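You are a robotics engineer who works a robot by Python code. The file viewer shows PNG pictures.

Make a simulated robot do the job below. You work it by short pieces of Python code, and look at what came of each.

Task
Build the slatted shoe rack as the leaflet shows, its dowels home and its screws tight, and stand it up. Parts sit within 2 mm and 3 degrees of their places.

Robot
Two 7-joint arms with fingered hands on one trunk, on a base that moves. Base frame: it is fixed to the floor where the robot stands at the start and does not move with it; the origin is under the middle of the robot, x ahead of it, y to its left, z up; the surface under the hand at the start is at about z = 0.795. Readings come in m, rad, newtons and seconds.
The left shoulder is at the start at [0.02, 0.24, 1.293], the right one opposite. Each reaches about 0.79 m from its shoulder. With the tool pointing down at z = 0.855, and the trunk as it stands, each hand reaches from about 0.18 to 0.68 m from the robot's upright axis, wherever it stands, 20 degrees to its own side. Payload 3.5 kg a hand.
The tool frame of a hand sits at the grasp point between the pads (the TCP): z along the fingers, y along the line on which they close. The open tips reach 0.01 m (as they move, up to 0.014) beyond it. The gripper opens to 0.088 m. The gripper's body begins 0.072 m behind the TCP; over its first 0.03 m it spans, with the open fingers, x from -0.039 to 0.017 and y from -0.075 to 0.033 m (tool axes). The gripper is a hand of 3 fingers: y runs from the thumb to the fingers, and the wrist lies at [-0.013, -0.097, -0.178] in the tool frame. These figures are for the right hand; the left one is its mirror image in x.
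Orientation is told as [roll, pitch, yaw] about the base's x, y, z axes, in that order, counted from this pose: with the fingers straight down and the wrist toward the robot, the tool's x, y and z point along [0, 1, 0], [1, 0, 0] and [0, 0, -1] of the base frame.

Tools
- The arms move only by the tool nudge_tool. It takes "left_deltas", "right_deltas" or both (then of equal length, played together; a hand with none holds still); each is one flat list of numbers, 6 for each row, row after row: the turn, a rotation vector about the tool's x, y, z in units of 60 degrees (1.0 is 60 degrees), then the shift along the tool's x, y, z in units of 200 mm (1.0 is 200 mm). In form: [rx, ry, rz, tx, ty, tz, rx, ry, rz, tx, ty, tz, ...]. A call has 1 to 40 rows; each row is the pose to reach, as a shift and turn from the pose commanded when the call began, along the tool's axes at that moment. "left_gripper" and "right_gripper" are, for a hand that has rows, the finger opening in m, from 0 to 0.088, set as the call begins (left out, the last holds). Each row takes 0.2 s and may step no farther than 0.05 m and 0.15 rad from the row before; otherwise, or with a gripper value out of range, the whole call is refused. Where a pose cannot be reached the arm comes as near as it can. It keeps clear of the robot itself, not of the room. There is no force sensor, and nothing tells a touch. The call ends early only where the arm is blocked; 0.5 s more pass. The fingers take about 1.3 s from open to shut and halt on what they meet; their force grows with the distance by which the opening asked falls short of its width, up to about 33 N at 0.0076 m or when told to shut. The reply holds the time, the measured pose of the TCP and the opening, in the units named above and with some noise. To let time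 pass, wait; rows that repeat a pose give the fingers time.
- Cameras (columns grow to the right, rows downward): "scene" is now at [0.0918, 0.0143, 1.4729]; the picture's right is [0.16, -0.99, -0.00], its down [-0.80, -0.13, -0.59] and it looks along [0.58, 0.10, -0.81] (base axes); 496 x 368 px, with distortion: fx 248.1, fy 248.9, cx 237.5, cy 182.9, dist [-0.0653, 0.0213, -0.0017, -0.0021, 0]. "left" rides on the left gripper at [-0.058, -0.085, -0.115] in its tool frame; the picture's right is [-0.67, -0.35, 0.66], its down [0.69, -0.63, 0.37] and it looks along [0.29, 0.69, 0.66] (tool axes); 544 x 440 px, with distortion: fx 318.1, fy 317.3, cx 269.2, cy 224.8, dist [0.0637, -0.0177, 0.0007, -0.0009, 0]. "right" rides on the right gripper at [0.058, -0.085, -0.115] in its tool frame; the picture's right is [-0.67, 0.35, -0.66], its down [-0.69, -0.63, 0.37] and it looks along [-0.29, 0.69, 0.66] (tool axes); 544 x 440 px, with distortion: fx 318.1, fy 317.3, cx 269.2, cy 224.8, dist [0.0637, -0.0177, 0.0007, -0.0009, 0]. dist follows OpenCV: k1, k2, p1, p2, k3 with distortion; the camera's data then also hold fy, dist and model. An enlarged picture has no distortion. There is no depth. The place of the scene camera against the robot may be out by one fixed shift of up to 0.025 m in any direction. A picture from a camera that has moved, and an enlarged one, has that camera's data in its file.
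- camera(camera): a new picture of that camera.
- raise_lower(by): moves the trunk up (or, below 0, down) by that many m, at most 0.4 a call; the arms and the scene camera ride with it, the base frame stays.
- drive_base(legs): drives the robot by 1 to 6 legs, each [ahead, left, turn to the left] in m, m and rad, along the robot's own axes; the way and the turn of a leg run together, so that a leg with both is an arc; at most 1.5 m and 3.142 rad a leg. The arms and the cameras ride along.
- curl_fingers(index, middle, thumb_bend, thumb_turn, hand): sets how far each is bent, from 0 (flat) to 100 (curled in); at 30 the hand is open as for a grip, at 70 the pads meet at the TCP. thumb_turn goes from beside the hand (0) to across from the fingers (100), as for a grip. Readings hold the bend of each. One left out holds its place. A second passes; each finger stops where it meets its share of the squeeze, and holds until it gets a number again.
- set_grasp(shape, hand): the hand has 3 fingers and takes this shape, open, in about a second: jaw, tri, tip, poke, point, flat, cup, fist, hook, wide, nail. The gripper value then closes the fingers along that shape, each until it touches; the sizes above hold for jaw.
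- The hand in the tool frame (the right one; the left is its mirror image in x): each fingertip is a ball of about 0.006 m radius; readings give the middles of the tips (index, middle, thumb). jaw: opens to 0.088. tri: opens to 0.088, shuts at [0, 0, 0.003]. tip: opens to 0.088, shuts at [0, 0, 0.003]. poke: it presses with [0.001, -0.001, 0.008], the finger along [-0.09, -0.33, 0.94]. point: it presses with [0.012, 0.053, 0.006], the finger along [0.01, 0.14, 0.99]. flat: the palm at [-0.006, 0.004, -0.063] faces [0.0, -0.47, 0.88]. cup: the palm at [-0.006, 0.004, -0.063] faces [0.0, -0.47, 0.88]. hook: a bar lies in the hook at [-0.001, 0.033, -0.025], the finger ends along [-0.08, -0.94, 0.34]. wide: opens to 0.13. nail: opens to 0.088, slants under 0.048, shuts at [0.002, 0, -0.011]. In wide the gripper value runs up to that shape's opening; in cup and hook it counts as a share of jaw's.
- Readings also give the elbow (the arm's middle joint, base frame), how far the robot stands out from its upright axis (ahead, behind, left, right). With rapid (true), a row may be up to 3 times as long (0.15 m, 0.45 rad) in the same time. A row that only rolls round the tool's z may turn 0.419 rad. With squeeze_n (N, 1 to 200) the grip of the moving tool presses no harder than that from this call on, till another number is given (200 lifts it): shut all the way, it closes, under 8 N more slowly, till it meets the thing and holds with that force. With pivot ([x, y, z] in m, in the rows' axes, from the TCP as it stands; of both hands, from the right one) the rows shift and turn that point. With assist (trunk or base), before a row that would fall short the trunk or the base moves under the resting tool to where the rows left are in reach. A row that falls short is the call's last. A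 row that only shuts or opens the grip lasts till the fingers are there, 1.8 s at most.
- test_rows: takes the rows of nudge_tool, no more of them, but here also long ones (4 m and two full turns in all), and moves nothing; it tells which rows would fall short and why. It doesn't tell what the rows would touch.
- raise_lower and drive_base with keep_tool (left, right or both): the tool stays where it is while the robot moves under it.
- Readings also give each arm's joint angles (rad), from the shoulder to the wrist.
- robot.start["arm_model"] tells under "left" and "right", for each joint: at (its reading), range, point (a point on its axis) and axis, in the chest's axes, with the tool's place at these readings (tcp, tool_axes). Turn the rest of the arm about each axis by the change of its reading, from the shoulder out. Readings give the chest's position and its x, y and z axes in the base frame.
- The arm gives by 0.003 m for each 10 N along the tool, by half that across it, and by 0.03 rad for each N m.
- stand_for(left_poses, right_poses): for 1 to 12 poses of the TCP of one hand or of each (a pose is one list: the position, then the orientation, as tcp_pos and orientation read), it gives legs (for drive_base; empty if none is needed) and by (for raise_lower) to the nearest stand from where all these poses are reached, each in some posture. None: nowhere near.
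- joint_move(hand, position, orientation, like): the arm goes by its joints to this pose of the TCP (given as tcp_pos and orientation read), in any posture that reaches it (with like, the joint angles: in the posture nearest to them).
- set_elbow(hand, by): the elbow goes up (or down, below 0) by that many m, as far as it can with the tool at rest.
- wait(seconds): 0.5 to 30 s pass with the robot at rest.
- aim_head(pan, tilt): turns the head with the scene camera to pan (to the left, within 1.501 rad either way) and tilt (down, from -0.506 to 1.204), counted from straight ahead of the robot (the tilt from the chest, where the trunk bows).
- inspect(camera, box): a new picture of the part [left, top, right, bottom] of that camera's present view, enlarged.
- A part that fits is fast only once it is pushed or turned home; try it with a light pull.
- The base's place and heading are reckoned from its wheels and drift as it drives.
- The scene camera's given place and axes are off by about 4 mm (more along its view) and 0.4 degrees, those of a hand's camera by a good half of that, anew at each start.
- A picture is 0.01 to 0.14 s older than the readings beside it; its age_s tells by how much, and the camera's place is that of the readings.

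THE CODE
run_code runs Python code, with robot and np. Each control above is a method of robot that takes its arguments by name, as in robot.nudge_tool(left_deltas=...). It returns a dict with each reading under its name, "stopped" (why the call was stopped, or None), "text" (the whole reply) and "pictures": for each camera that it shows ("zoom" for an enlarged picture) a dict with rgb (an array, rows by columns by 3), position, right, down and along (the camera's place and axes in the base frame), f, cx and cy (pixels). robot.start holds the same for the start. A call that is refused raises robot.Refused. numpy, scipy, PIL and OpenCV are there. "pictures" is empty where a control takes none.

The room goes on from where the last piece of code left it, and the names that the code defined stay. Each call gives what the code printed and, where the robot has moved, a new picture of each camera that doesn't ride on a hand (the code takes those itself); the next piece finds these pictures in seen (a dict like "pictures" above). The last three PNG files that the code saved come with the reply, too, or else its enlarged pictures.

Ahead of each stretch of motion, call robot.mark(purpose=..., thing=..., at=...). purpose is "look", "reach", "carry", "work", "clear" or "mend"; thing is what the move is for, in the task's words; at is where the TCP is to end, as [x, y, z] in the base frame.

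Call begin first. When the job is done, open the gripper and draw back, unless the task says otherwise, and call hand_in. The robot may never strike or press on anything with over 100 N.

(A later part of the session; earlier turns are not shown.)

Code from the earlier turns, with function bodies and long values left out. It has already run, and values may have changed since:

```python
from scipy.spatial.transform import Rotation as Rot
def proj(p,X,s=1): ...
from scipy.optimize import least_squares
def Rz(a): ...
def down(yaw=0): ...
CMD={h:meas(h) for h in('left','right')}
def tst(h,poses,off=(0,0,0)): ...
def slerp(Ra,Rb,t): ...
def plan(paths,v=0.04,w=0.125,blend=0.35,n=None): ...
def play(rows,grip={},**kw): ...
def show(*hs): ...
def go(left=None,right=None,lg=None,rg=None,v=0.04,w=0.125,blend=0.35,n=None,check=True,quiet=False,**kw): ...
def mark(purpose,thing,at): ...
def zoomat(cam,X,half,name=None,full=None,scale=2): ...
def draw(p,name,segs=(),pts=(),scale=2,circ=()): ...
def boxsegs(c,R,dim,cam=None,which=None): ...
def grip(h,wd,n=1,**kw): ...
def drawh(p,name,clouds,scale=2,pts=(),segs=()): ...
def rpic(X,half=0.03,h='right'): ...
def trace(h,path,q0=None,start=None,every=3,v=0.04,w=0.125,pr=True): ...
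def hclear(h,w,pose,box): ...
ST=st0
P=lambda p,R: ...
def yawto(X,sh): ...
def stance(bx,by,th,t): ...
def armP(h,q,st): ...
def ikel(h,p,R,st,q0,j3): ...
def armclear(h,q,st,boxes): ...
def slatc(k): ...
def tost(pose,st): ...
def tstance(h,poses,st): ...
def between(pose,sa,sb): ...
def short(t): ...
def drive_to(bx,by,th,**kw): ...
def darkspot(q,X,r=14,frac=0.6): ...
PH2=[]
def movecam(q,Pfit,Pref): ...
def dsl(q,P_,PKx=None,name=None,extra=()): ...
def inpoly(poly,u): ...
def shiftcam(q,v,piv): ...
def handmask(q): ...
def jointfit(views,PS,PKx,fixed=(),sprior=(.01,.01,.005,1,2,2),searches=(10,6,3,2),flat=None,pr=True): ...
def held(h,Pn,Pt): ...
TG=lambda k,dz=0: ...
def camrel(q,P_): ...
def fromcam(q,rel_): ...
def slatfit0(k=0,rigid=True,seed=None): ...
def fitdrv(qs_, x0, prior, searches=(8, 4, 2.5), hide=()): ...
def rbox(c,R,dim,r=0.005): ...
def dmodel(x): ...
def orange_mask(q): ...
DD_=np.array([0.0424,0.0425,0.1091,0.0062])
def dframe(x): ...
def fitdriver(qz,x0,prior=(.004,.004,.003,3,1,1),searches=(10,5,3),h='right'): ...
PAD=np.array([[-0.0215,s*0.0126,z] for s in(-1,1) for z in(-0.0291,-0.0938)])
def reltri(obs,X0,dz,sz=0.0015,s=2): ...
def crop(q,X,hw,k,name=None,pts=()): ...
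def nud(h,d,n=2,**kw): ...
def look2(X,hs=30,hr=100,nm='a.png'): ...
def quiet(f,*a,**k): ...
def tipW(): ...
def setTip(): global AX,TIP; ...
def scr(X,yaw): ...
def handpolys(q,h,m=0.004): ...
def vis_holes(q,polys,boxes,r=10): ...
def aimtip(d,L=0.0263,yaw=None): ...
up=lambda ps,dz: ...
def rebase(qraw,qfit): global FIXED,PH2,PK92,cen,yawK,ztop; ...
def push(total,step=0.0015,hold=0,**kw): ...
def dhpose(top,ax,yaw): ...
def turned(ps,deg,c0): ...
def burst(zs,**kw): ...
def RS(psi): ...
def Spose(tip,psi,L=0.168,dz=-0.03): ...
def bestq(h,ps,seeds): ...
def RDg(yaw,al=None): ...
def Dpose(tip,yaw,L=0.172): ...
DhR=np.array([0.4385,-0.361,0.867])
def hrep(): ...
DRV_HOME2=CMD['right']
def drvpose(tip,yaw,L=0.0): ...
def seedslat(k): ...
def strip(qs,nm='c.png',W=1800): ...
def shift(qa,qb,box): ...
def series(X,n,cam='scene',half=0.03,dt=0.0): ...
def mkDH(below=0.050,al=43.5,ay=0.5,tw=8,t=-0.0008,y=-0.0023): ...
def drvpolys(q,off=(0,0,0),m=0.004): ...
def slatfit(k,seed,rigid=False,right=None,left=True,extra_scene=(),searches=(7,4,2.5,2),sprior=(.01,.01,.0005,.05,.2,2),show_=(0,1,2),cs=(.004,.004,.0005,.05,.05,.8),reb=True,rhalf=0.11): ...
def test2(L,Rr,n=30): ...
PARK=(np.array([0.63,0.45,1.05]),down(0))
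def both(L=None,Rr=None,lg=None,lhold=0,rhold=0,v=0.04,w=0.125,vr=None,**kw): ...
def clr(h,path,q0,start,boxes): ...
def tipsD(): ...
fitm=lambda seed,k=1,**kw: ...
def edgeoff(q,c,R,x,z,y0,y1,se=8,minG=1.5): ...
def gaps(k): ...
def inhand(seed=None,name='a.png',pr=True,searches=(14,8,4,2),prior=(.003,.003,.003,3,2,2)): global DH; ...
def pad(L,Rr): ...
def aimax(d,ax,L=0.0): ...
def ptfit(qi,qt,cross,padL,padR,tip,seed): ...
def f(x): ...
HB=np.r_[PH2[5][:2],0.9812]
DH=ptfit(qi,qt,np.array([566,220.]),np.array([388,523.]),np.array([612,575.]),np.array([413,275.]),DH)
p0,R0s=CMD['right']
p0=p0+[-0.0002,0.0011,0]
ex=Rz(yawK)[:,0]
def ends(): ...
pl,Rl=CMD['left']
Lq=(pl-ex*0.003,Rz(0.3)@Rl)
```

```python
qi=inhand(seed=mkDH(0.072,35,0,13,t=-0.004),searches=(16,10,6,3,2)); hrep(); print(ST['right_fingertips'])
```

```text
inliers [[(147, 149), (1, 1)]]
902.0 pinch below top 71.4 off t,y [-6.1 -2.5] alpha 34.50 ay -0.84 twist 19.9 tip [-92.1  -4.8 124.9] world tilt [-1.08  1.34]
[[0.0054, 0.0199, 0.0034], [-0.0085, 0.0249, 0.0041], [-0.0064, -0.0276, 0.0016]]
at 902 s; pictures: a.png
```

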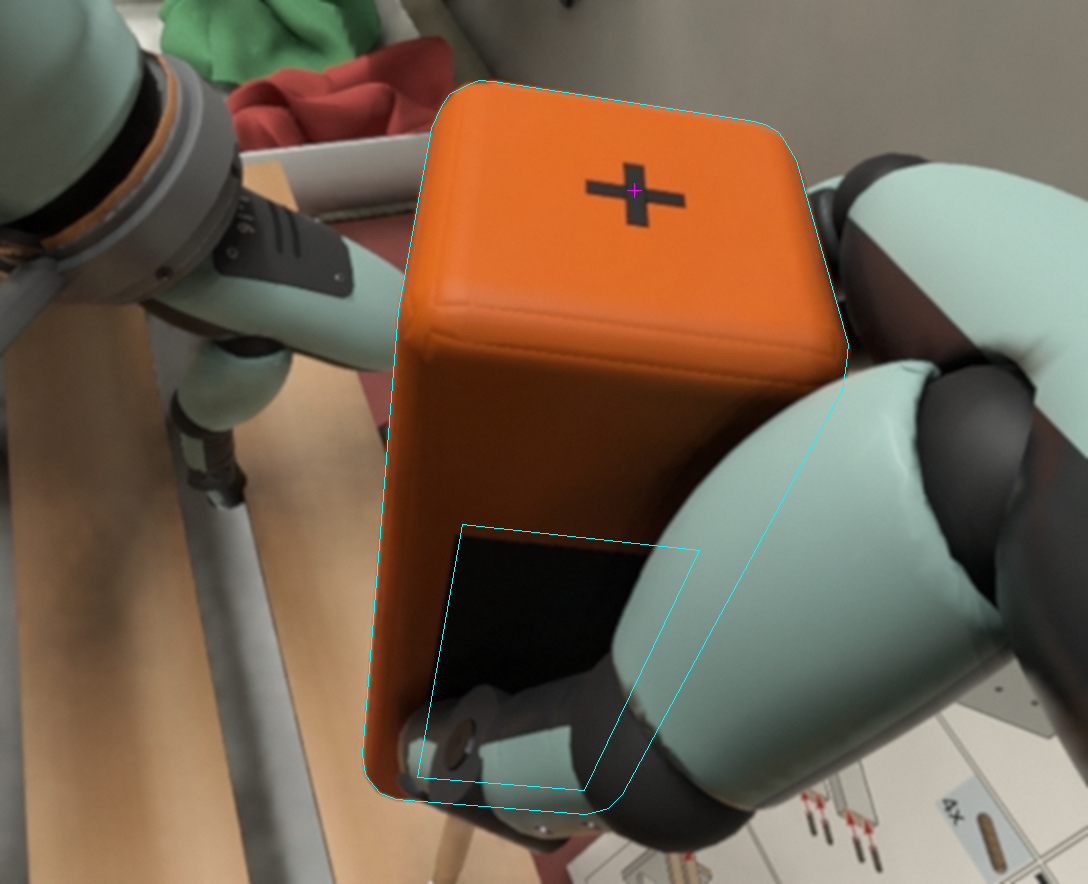

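```python
pl,Rl=CMD['left']
mark('clear','rear slat (left hand lets go) and screw 5 (bit lifts off)',PARK[0])
rL=[(pl,Rl)]*2+[(pl+[0,0,z/1000],Rl) for z in (4,14,28)]
keep=CMD['left']; CMD['left']=rL[-1]
rL+=plan({'left':[(pl+[0.008,0.02,0.055],Rl),((0.63,0.24,1.045),Rz(-3)@down(0)),PARK]},0.04,0.125,0.35)['left']; CMD['left']=keep
rR=[(p0-[0,0,z/1000],R0s) for z in (21.2,21.2,21.2,18.2,12.2,4.2,-3.8)]
play(pad(rL,rR),{'left':0.052},squeeze_n=16); show('left','right'); print(ST['right_fingertips'])
qi=inhand(seed=mkDH(0.072,35,0,13,t=-0.005),searches=(16,10,6,3,2)); hrep(); ends()
zk,qt=look2(HB+[0,0,0.012],hs=50,hr=170,nm='c.png')
```

```text
left pos [0.6267 0.4497 1.0495] err mm [-3.3 -0.3 -0.5] rot err deg [-0.29 -0.17 -0.06] w 0.052 t 907.0
right pos [ 0.5852 -0.0204  1.1536] err mm [ 0.2  0.5 -0.3] rot err deg [0.26 0.31 0.2 ] w 0.0348 t 907.0
[[0.0054, 0.0199, 0.0034], [-0.008, 0.0252, 0.0037], [-0.0077, -0.0283, 0.0017]]
  inliers [[(142, 143)]]
907.0 pinch below top 70.0 off t,y [-6.8 -2.5] alpha 36.57 ay 0.07 twist 20.3 tip [-98.   -2.3 122.2] world tilt [0.95 0.33]
A [2.45 2.97 3.1 ] rear vs others 0.39
B [0.06 0.36 0.17] rear vs others -0.04
split 900
at 907 s; pictures: scene, a.png, c.png
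```

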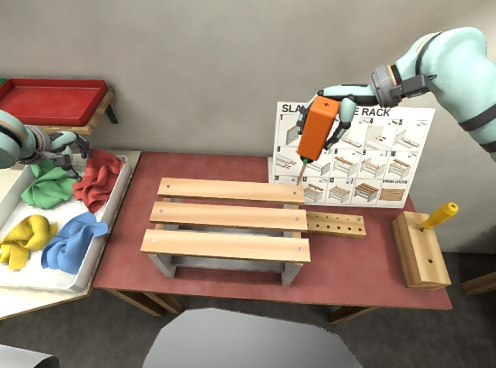

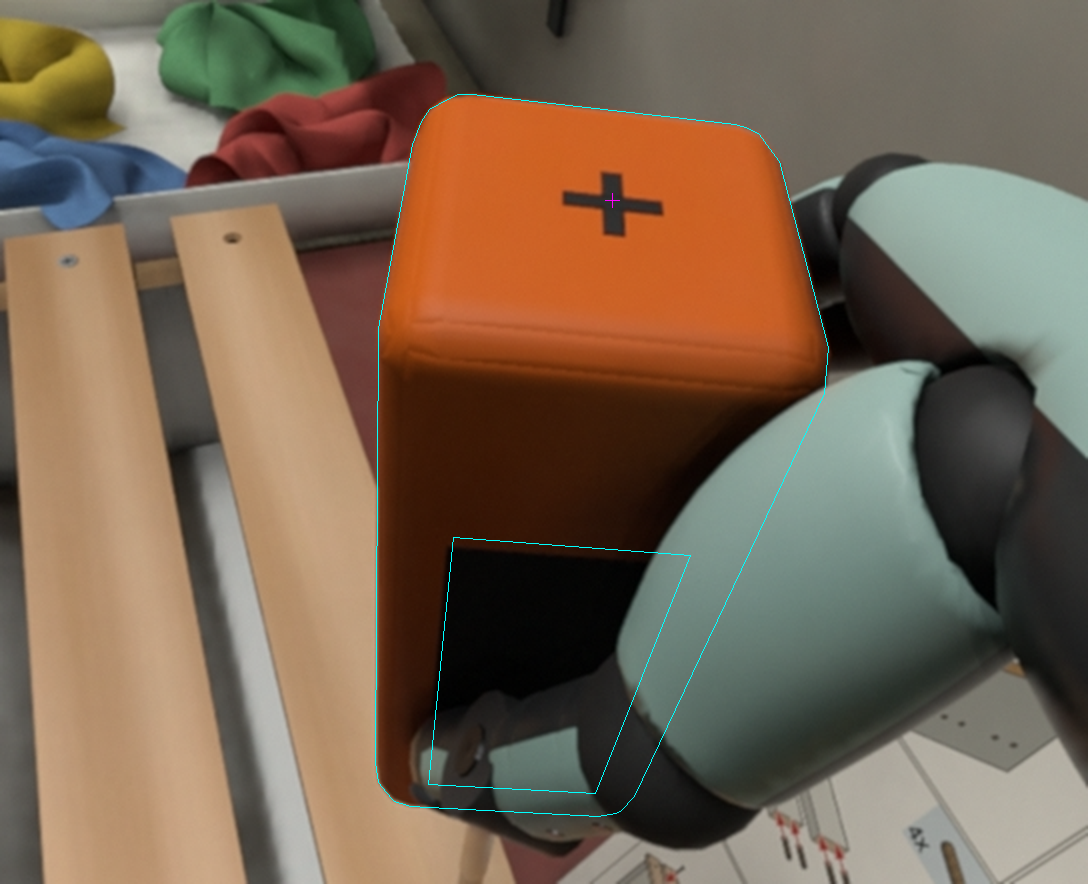

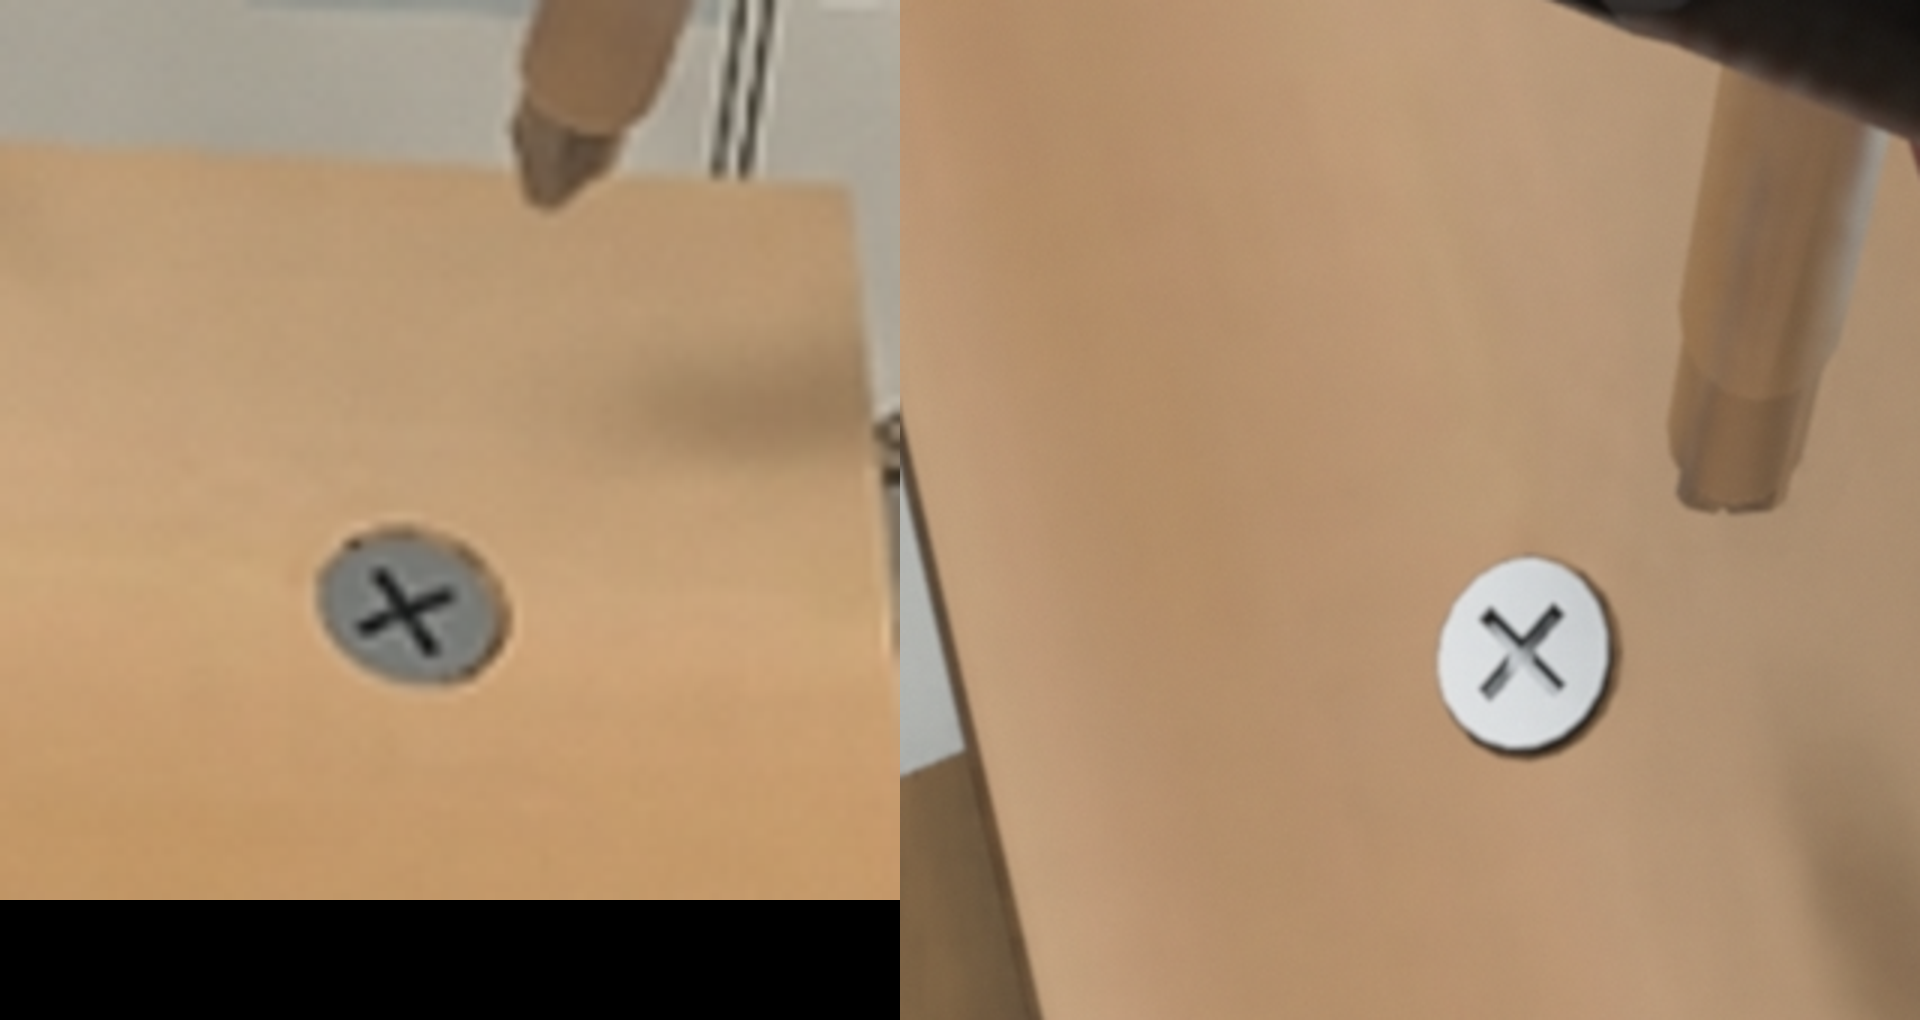

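```python
import linecache
ks=[k for k in linecache.cache if k.startswith('code')]; print(len(ks),ks[:3],ks[-3:])
hit=[k for k in ks if len(linecache.cache[k])>2 and any(('DRV_HOME2' in l or 'DhR' in l) for l in linecache.cache[k][2])]; print(hit)
print(DRV_HOME2, DhR)
```

```text
544 ['code0', 'code1', 'code2'] ['code541', 'code542', 'code543']
['code399', 'code400', 'code401', 'code402', 'code406', 'code543']
(array([ 0.436 , -0.3617,  0.9755]), array([[-0.0566,  0.9969, -0.0546],
       [ 0.7171,  0.0786,  0.6925],
       [ 0.6947, -0.    , -0.7193]])) [ 0.4385 -0.361   0.867 ]
at 907 s; pictures: none, as the robot has not moved
```

```python
ybox=(np.array([0.519,-0.378,0.935]),Rz(-11),(0.03,0.03,0.11))
q=zoomat('scene',[0.48,-0.37,0.92],0.12); draw(q,'a.png',segs=boxsegs(*ybox),pts=[DhR])
tipS=np.r_[DhR[:2],0.8005]
for ya in (-25,-14,-5,5,15):
    ps=drvpose(tipS,ya); print(ya,np.round(ps[0],3),[hclear('right',w,ps,ybox) for w in (0.036,0.055,0.07)])
```

```text
-25 [ 0.443 -0.357  0.957] [(24, 4), (18, 4), (14, 4)]
-14 [ 0.442 -0.356  0.957] [(22, 4), (16, 4), (11, 4)]
-5 [ 0.441 -0.355  0.957] [(19, 14), (14, 14), (9, 14)]
5 [ 0.44  -0.355  0.957] [(16, 14), (11, 14), (6, 14)]
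15 [ 0.439 -0.355  0.957] [(14, 14), (9, 14), (5, 14)]
at 907 s; pictures: a.png
```

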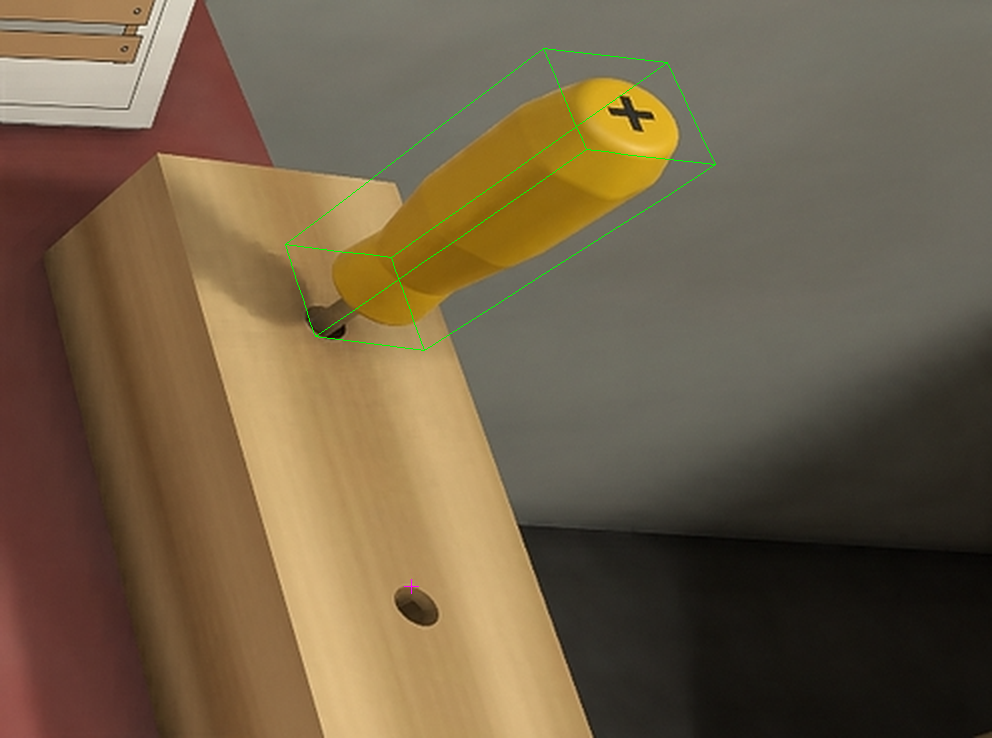

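```python
path=[drvpose([0.575,-0.09,1.012],34),drvpose([0.53,-0.19,0.965],20),drvpose([0.475,-0.29,0.912],0),drvpose(DhR+[-0.002,0,0.016],-14)]
qe,rows=trace('right',path,every=2,v=0.033); print(tst('right',rows+[up(rows[-1],-0.04),up(rows[-1],-0.083)]))
print(min(hclear('right',0.036,ps,ybox) for ps in rows))
```

```text
0 [ 0.583 -0.032  1.156] [ 0.97  0.8  -0.65  1.68  2.19 -1.44  0.6 ] elbow [ 0.35 -0.33  1.2 ] 
2 [ 0.572 -0.085  1.164] [ 0.9   0.94 -0.58  1.74  2.25 -1.44  0.61] elbow [ 0.31 -0.36  1.21] 
4 [ 0.548 -0.143  1.141] [ 0.7   1.09 -0.47  1.83  2.22 -1.36  0.57] elbow [ 0.25 -0.39  1.21] 
6 [ 0.523 -0.198  1.114] [ 0.45  1.21 -0.33  1.89  2.2  -1.23  0.5 ] elbow [ 0.19 -0.4   1.21] 
8 [ 0.495 -0.251  1.086] [ 0.16  1.3  -0.16  1.92  2.15 -1.08  0.43] elbow [ 0.13 -0.41  1.21] 
10 [ 0.466 -0.306  1.06 ] [-0.13  1.33  0.02  1.9   2.12 -0.94  0.36] elbow [ 0.07 -0.41  1.22] 
12 [ 0.444 -0.349  1.043] [-0.31  1.31  0.14  1.86  2.1  -0.87  0.32] elbow [ 0.04 -0.4   1.22] 
13 [ 0.44  -0.356  1.04 ] [-0.34  1.3   0.16  1.85  2.1  -0.86  0.32] elbow [ 0.04 -0.4   1.22] 
max joint step 0.15
every row is in reach
(53, 10)
at 907 s; pictures: scene
```

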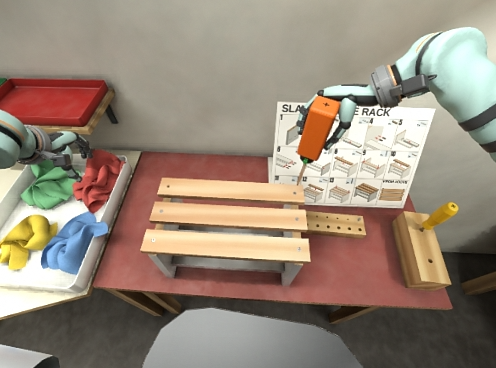

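```python
mark('mend','cordless screwdriver: to its stand, to grip it anew',path[-1][0])
go(right=path,v=0.03); print(np.round(ST['right_joint angles'],2),ST['right_fingertips'])
qi=inhand(searches=(14,8,5,3,2)); hrep(); zk,qt=look2(DhR+[-0.002,0,0.008],hs=50,hr=112,nm='c.png')
```

```text
right pos [ 0.4422 -0.3563  1.0396] err mm [ 1.9 -0.3  0.1] rot err deg [0.3  0.15 0.2 ] w 0.0355 t 911.1
[-0.32  1.29  0.16  1.85  2.09 -0.87  0.33] [[0.0063, 0.0205, 0.003], [-0.008, 0.0252, 0.0037], [-0.0065, -0.0278, 0.0014]]
  inliers [[(136, 136), (25, 28)]]
911.1 pinch below top 70.4 off t,y [-5.9 -1.7] alpha 35.11 ay 1.74 twist 18.8 tip [-93.9   3.  124.8] world tilt [1.98 1.03]
split 900
at 911 s; pictures: scene, a.png, c.png
```

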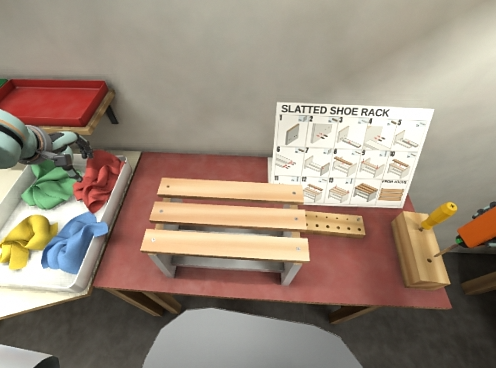

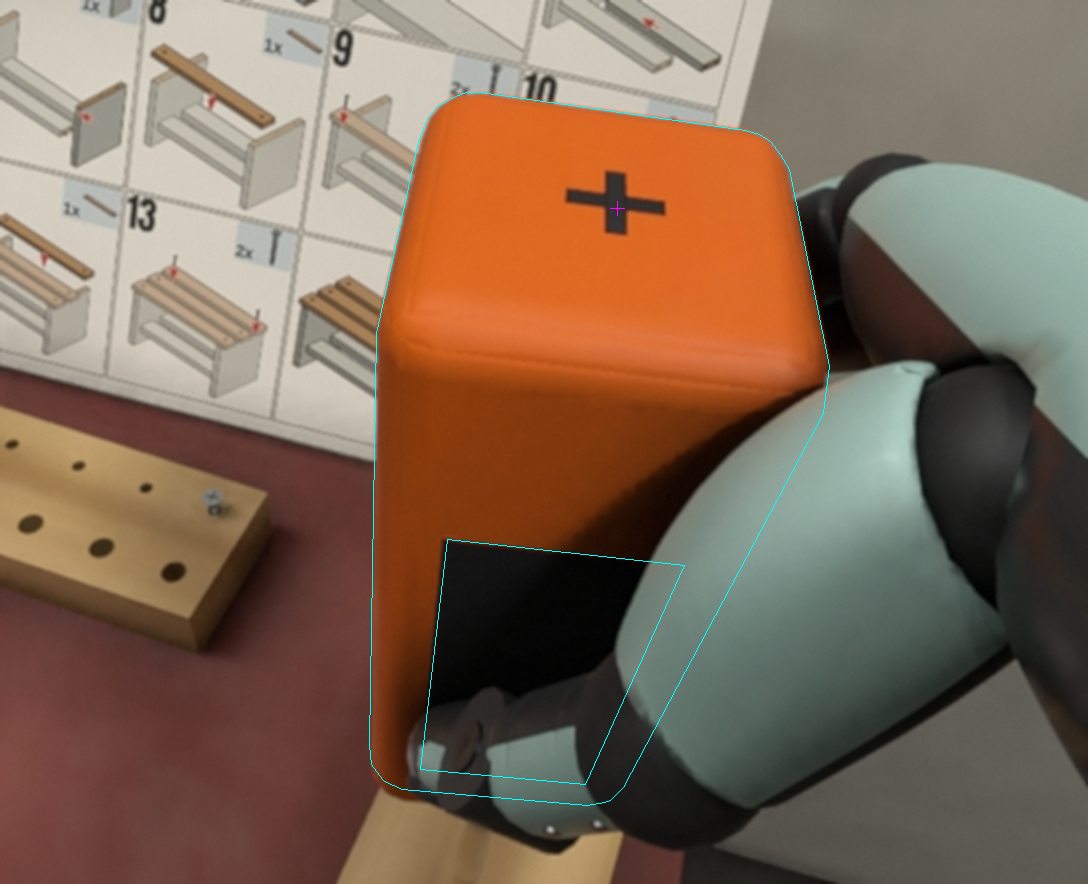

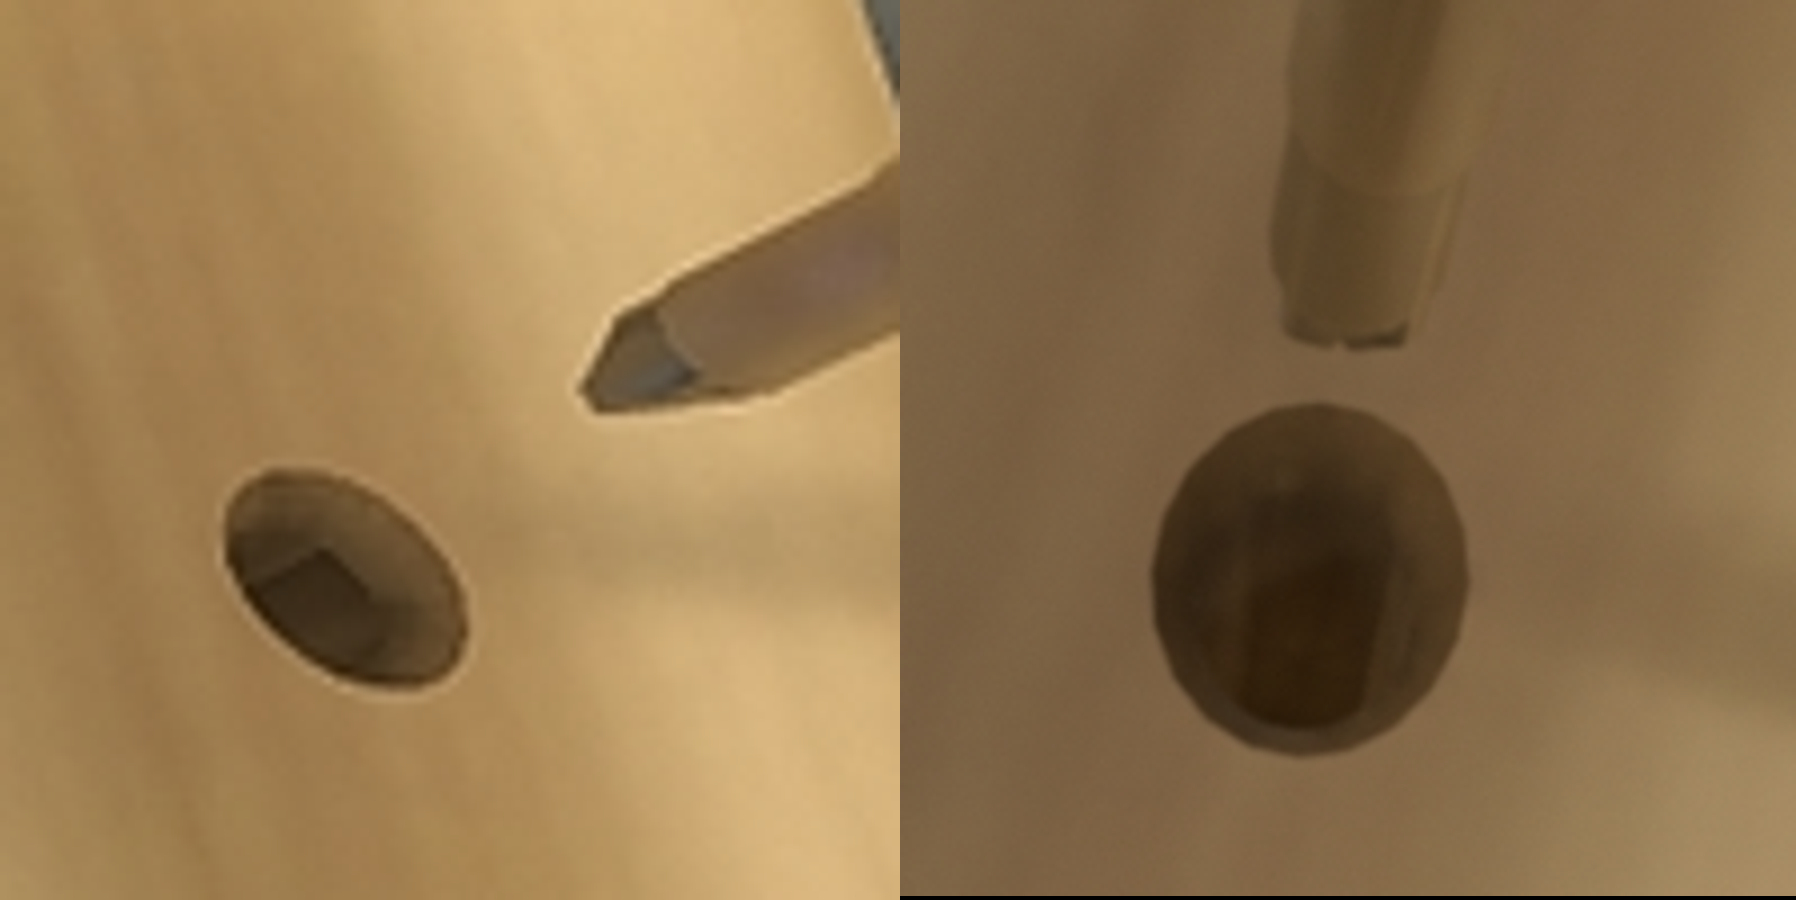

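```python
dl=reltri([(zk,(346,579),(592,398),5),(qt,(410,580),(446,325),6)],DhR,0.016,sz=0.003,s=1)
def ptfit2(qi,qt,cross,padL,tip,seed):
    p,R=CMD['right']; x0=np.r_[p+R@seed[0],Rot.from_matrix(R@seed[1]).as_euler('ZYX',degrees=True)]
    c_,R_=dframe(x0); uv=proj(qi,c_+PAD@R_.T,2); iL=np.argmin(np.linalg.norm(uv-padL,axis=1))
    def f(x):
        c_,R_=dframe(x); uv=proj(qi,c_+PAD@R_.T,2)
        return np.r_[(proj(qi,c_,2)[0]-cross)/1.5,(uv[iL]-padL)/1.5,(proj(qt,c_-R_[:,2]*0.2235,1)[0]-tip)/10,(x-x0)/[.002,.002,.002,2,4,4]]
    r=least_squares(f,x0,x_scale=[.001]*3+[1]*3); print(np.round(r.fun,1)); c_,R_=dframe(r.x)
    drawh(qi,'a.png',[dmodel(np.r_[r.x,DD_]),c_+PAD@R_.T],pts=[c_]); return (R.T@(c_-p),R.T@R_)
DH=ptfit2(qi,qt,np.array([616,202.]),np.array([445,542.]),np.array([446,325.]),DH); hrep(); print(tipW())
```

```text
delta mm [ 2.04  0.4  20.58] res [-0.1  0.2  0.1 -0.1  1.5]
[-0.1  0.1  0.1 -0.1 -0.   0.  -0.4  0.2  0.7 -0.1  0.3 -0.1]
911.1 pinch below top 71.6 off t,y [-7.  -3.8] alpha 36.06 ay 0.81 twist 18.5 tip [-96.1  -1.6 121.7] world tilt [0.85 0.33]
[ 0.4375 -0.36    0.8845]
at 911 s; pictures: a.png
```

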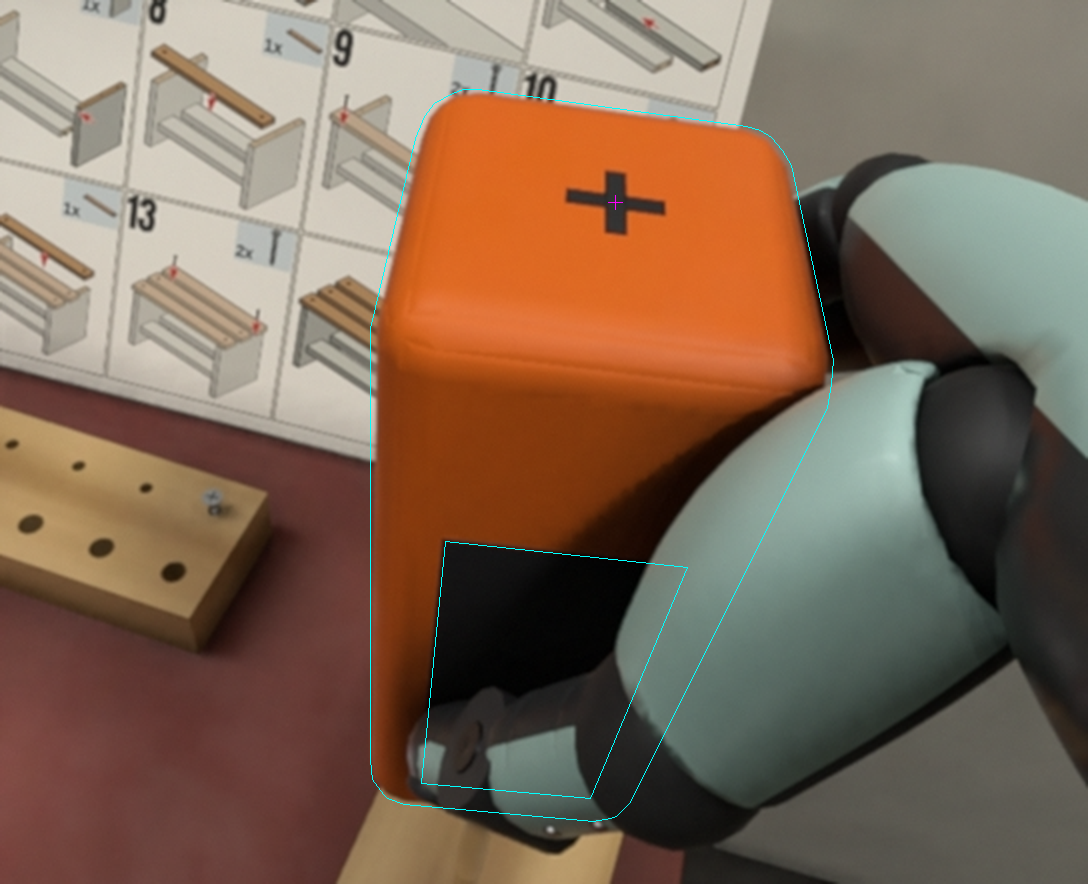

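```python
P1=aimtip([-dl[0],-dl[1],-0.009],L=0); zt=tipW()[2]
Pend=(P1[0]-[0,0,zt-0.009-0.8003],P1[1])
mark('mend','cordless screwdriver: into its stand',Pend[0])
go(right=[P1,(P1[0]-[0,0,0.032],P1[1]),Pend],v=0.016)
qi=inhand(searches=(10,5,3,2)); hrep(); zoomat('scene',[0.44,-0.36,0.95],0.13,'b.png'); print(ST['right_fingertips'])
```

```text
right pos [ 0.443  -0.3536  0.9545] err mm [ 2.4  1.9 -0.7] rot err deg [0.16 0.25 0.31] w 0.0355 t 913.0
  inliers [[(141, 141), (27, 28)]]
913.0 pinch below top 70.4 off t,y [-6.3 -1.8] alpha 35.67 ay 1.79 twist 18.8 tip [-95.4   3.  123.7] world tilt [1.05 0.15]
[[0.0063, 0.0205, 0.003], [-0.008, 0.0252, 0.0037], [-0.0065, -0.0278, 0.0014]]
at 913 s; pictures: scene, a.png, b.png
```

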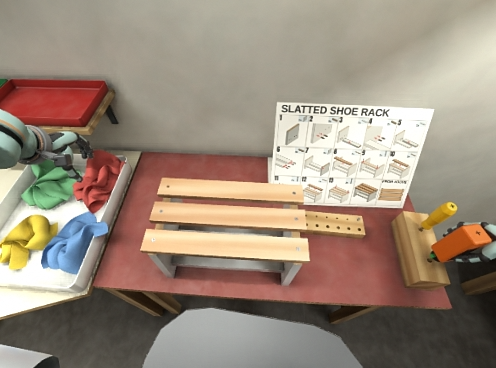

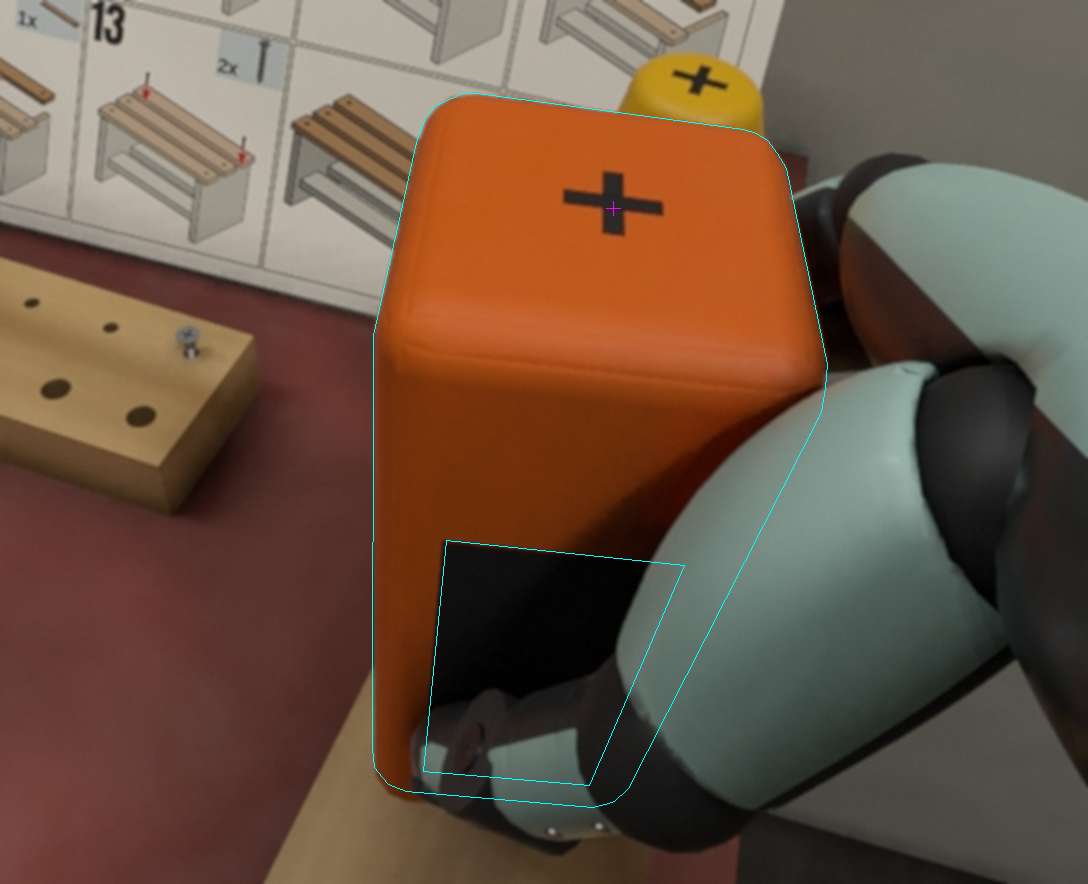

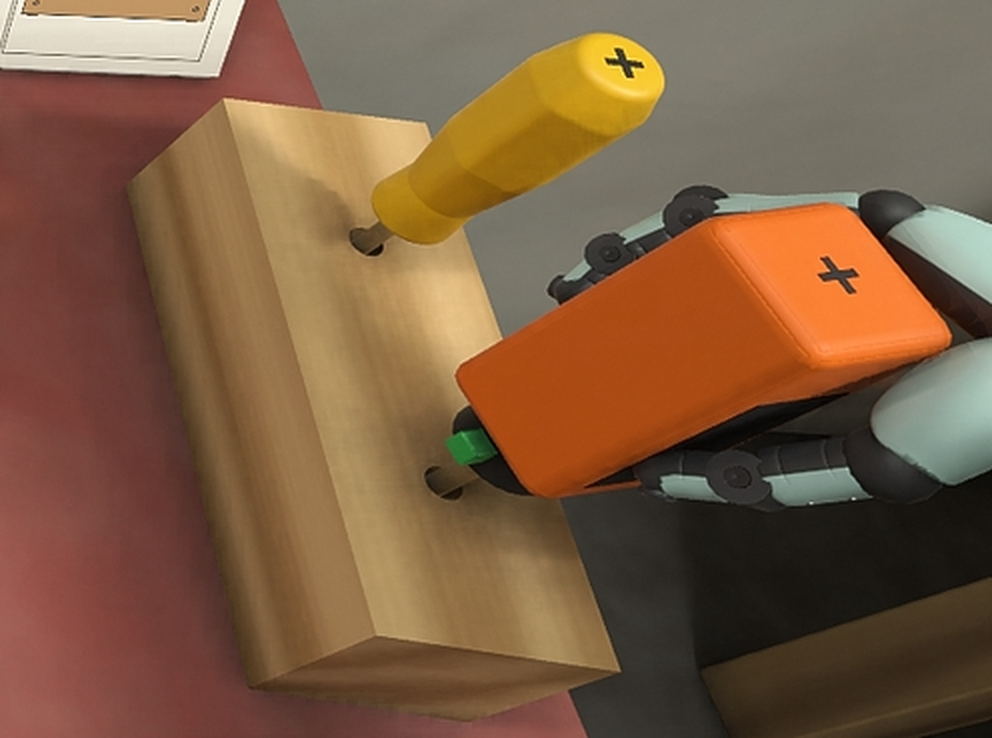

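```python
grip('right',0.068,n=2,squeeze_n=200)
qi=inhand(searches=(14,7,3,2),prior=(.004,.004,.003,5,2,2)); hrep()
p,R=CMD['right']; Dtop=p+R@DH[0]; DR=R@DH[1]; ed=Rot.from_matrix(DR).as_euler('ZYX',degrees=True); print(Dtop,ed)
dbox=(Dtop-DR[:,2]*0.0545,DR,(0.0425,0.0425,0.109)); ybox=(np.array([0.521,-0.378,0.935]),Rz(-11),(0.03,0.03,0.11))
pg=Dtop-DR[:,2]*0.052; RgD=RDg(ed[0]); pg=pg-RgD@np.array([-0.001,0,0.003])
print(pg,DRV_HOME2[0],tst('right',[(pg,RgD),(pg+[0,0,0.09],RgD)]))
qe,rows=trace('right',[(pg,RgD)],every=1,w=0.06)
print([hclear('right',0.068,ps,dbox) for ps in [CMD['right']]+rows]); print([hclear('right',0.068,ps,ybox) for ps in rows]); print(hclear('right',0.0425,(pg,RgD),dbox))
```

```text
right pos [ 0.4416 -0.3551  0.9543] err mm [ 1.   0.4 -0.9] rot err deg [0.16 0.25 0.31] w 0.0692 t 914.6
[[0.0052, 0.0402, 0.003], [-0.0094, 0.0401, 0.0023], [0.0, -0.041, 0.0027]] [39.0, 39.0, 38.0, 99.0]
  inliers [[(136, 137), (26, 26)]]
914.6 pinch below top 69.5 off t,y [-6.1  0.3] alpha 35.26 ay 1.69 twist 18.9 tip [-94.8   4.8 125.2] world tilt [1.05 0.57]
[ 0.4383 -0.3612  1.0216] [ 4.8598 -1.0945  0.4753]
[ 0.4394 -0.362   0.9725] [ 0.436  -0.3617  0.9755] every row is in reach
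0 [ 0.441 -0.356  0.956] [-0.22  1.11 -0.01  1.69  2.02 -0.87  0.16] elbow [ 0.05 -0.38  1.16] 
1 [ 0.44  -0.357  0.958] [-0.2   1.11 -0.01  1.66  2.08 -0.93  0.11] elbow [ 0.06 -0.38  1.16] 
2 [ 0.44  -0.358  0.961] [-0.16  1.1  -0.01  1.61  2.17 -1.02  0.05] elbow [ 0.06 -0.38  1.15] 
3 [ 0.44  -0.359  0.964] [-0.13  1.09 -0.01  1.55  2.26 -1.11  0.01] elbow [ 0.07 -0.38  1.15] 
4 [ 0.44  -0.36   0.967] [-0.09  1.09 -0.02  1.5   2.33 -1.2  -0.03] elbow [ 0.08 -0.38  1.15] 
5 [ 0.44  -0.361  0.97 ] [-0.05  1.08 -0.04  1.45  2.4  -1.29 -0.05] elbow [ 0.09 -0.38  1.15] 
6 [ 0.439 -0.362  0.972] [-0.02  1.08 -0.05  1.41  2.44 -1.34 -0.07] elbow [ 0.1  -0.38  1.15] 
7 [ 0.439 -0.362  0.972] [-0.01  1.08 -0.05  1.39  2.45 -1.37 -0.07] elbow [ 0.1  -0.38  1.15] 
max joint step 0.09
[(0, 7), (0, 7), (1, 7), (2, 7), (4, 7), (5, 7), (6, 7), (7, 7), (7, 7)]
[(15, 4), (15, 4), (14, 4), (13, 14), (11, 14), (10, 14), (9, 14), (8, 14)]
(-1, 10)
at 915 s; pictures: scene, a.png
```

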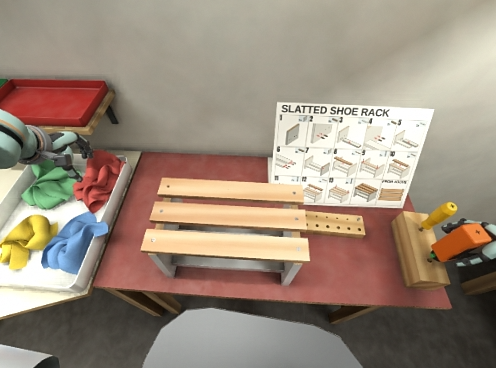

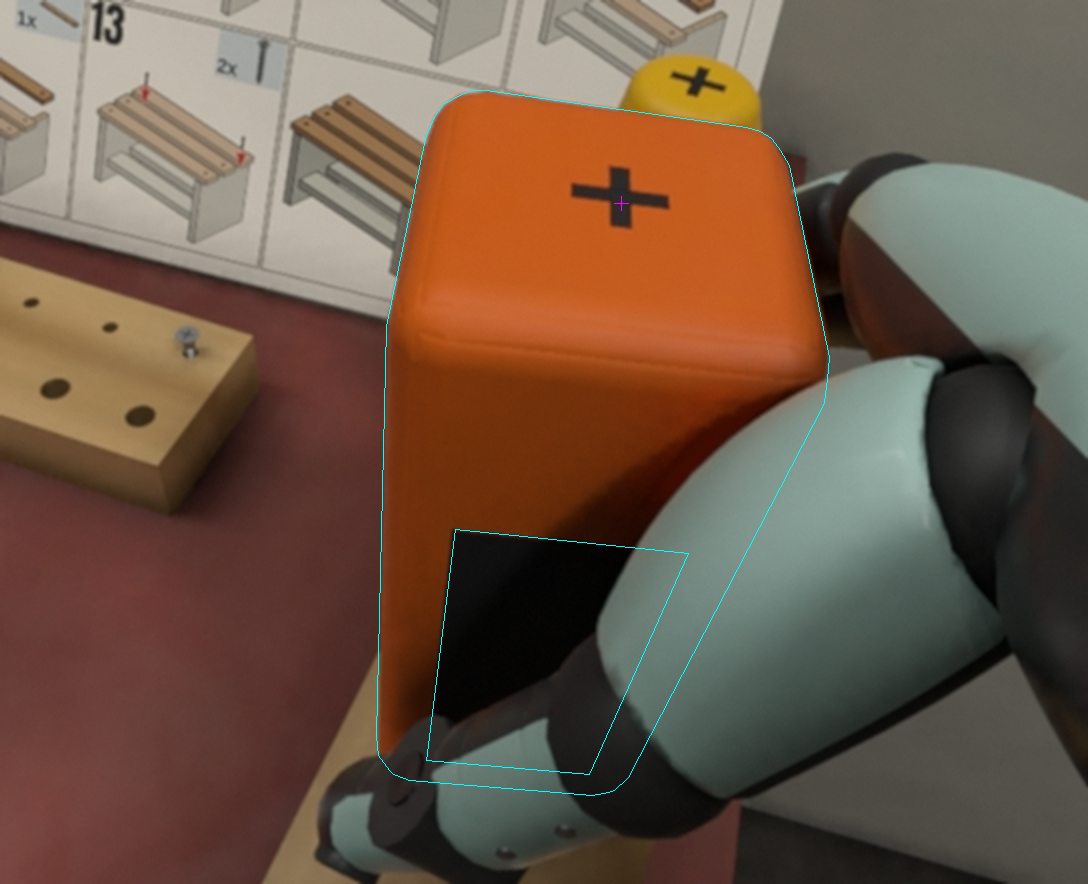

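```python
pg=pg+[-0.0005,0,0.0015]
mark('reach','cordless screwdriver (fresh grip)',pg)
go(right=[((p+pg)/2+[0,-0.002,0.004],slerp(R,RgD,0.5)),(pg,RgD)],w=0.11); print(np.round(ST['right_joint angles'],2))
p,R=CMD['right']; DH=(R.T@(Dtop-p),R.T@DR)
qi=inhand(searches=(16,8,4,2)); hrep(); zoomat('scene',[0.44,-0.36,0.97],0.13,'c.png')
```

```text
right pos [ 0.4397 -0.3612  0.9721] err mm [ 0.8  0.8 -1.9] rot err deg [0.32 0.32 0.47] w 0.0689 t 916.1
[-0.01  1.09 -0.05  1.4   2.47 -1.38 -0.06]
  inliers [[(127, 130), (42, 44)]]
916.1 pinch below top 50.6 off t,y [-0.3  1.1] alpha 43.63 ay -0.02 twist 0.4 tip [-120.6    1.   127.9] world tilt [-0.05  0.37]
at 916 s; pictures: scene, a.png, c.png
```

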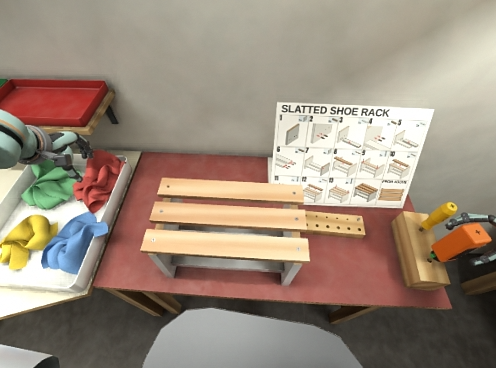

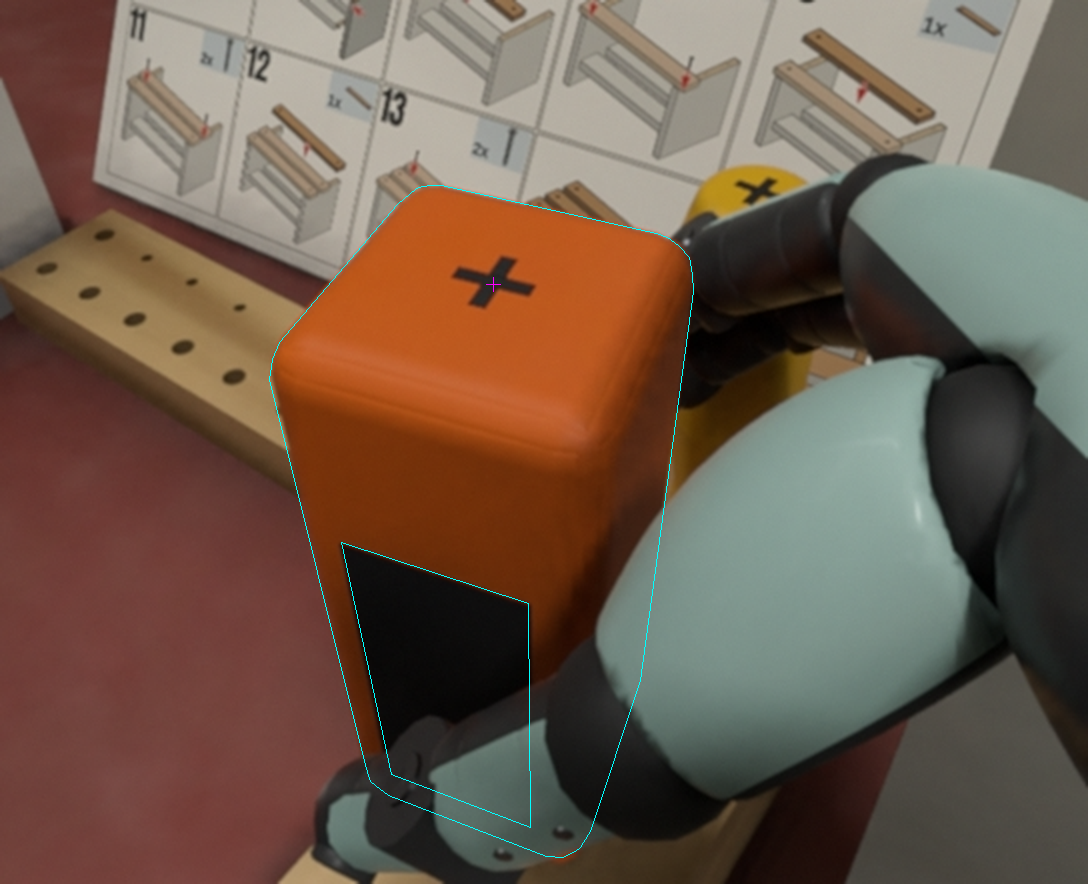

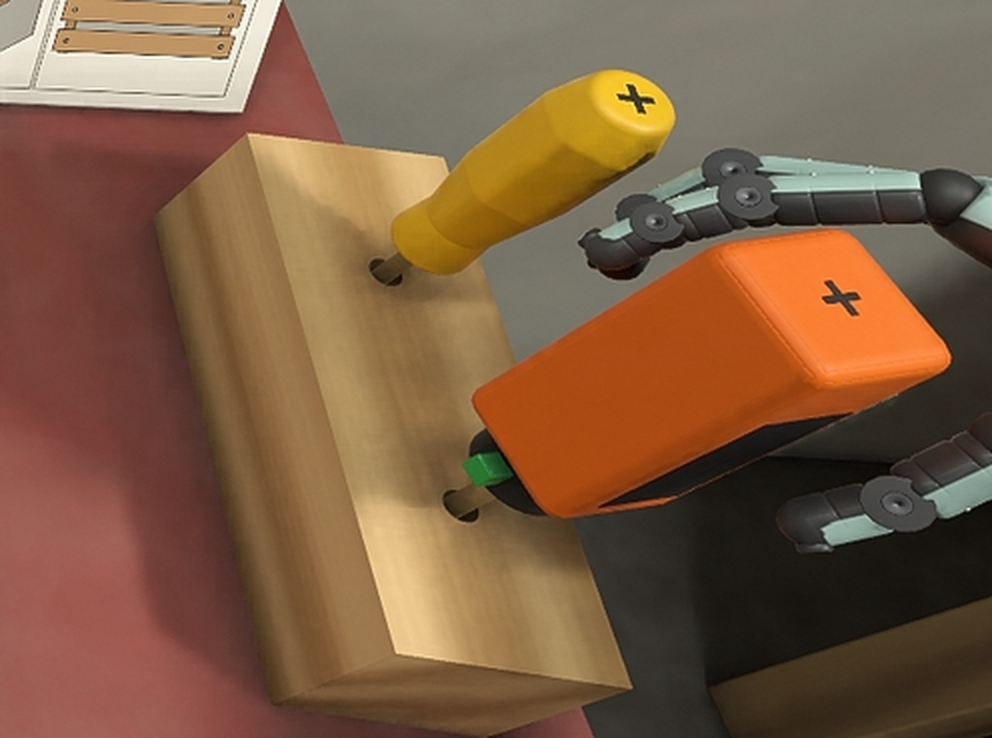

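```python
grip('right',0.033,n=2,squeeze_n=16); qi=inhand(searches=(10,5,3,2)); hrep()
DRV_HOME3=CMD['right']; p,R=CMD['right']
mark('carry','cordless screwdriver out of its stand',p+[0,0,0.085])
go(right=[(p+[0,0,0.085],R)],v=0.018); print(np.round(ST['right_joint angles'],2),ST['right_fingertips'])
qi=inhand(searches=(10,5,3,2)); hrep(); qt=rpic(tipW(),0.04); draw(qt,'b.png',pts=[tipW()])
```

```text
right pos [ 0.4396 -0.3608  0.9722] err mm [ 0.7  1.2 -1.8] rot err deg [0.15 0.24 0.24] w 0.0368 t 917.4
[[0.0045, 0.0223, 0.0035], [-0.0084, 0.0233, 0.0034], [-0.0001, -0.026, 0.0015]] [55.0, 55.0, 53.0, 100.0]
  inliers [[(135, 136), (36, 36)]]
917.4 pinch below top 50.6 off t,y [-1.5 -2.7] alpha 43.71 ay 0.81 twist 0.3 tip [-121.6   -0.2  127. ] world tilt [0.79 0.36]
right pos [ 0.4408 -0.361   1.0587] err mm [ 1.9  1.  -0.3] rot err deg [0.1  0.24 0.47] w 0.0355 t 919.3
[-0.06  1.25  0.05  1.56  2.56 -1.38  0.09] [[0.0047, 0.0226, 0.003], [-0.0093, 0.0221, 0.0026], [0.0001, -0.0279, 0.0033]]
  inliers [[(131, 131), (32, 32)]]
919.3 pinch below top 49.8 off t,y [-1.3 -3.8] alpha 44.10 ay 0.97 twist 0.4 tip [-122.8   -0.8  126.8] world tilt [ 0.97 -0.02]
at 919 s; pictures: scene, a.png, b.png
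```

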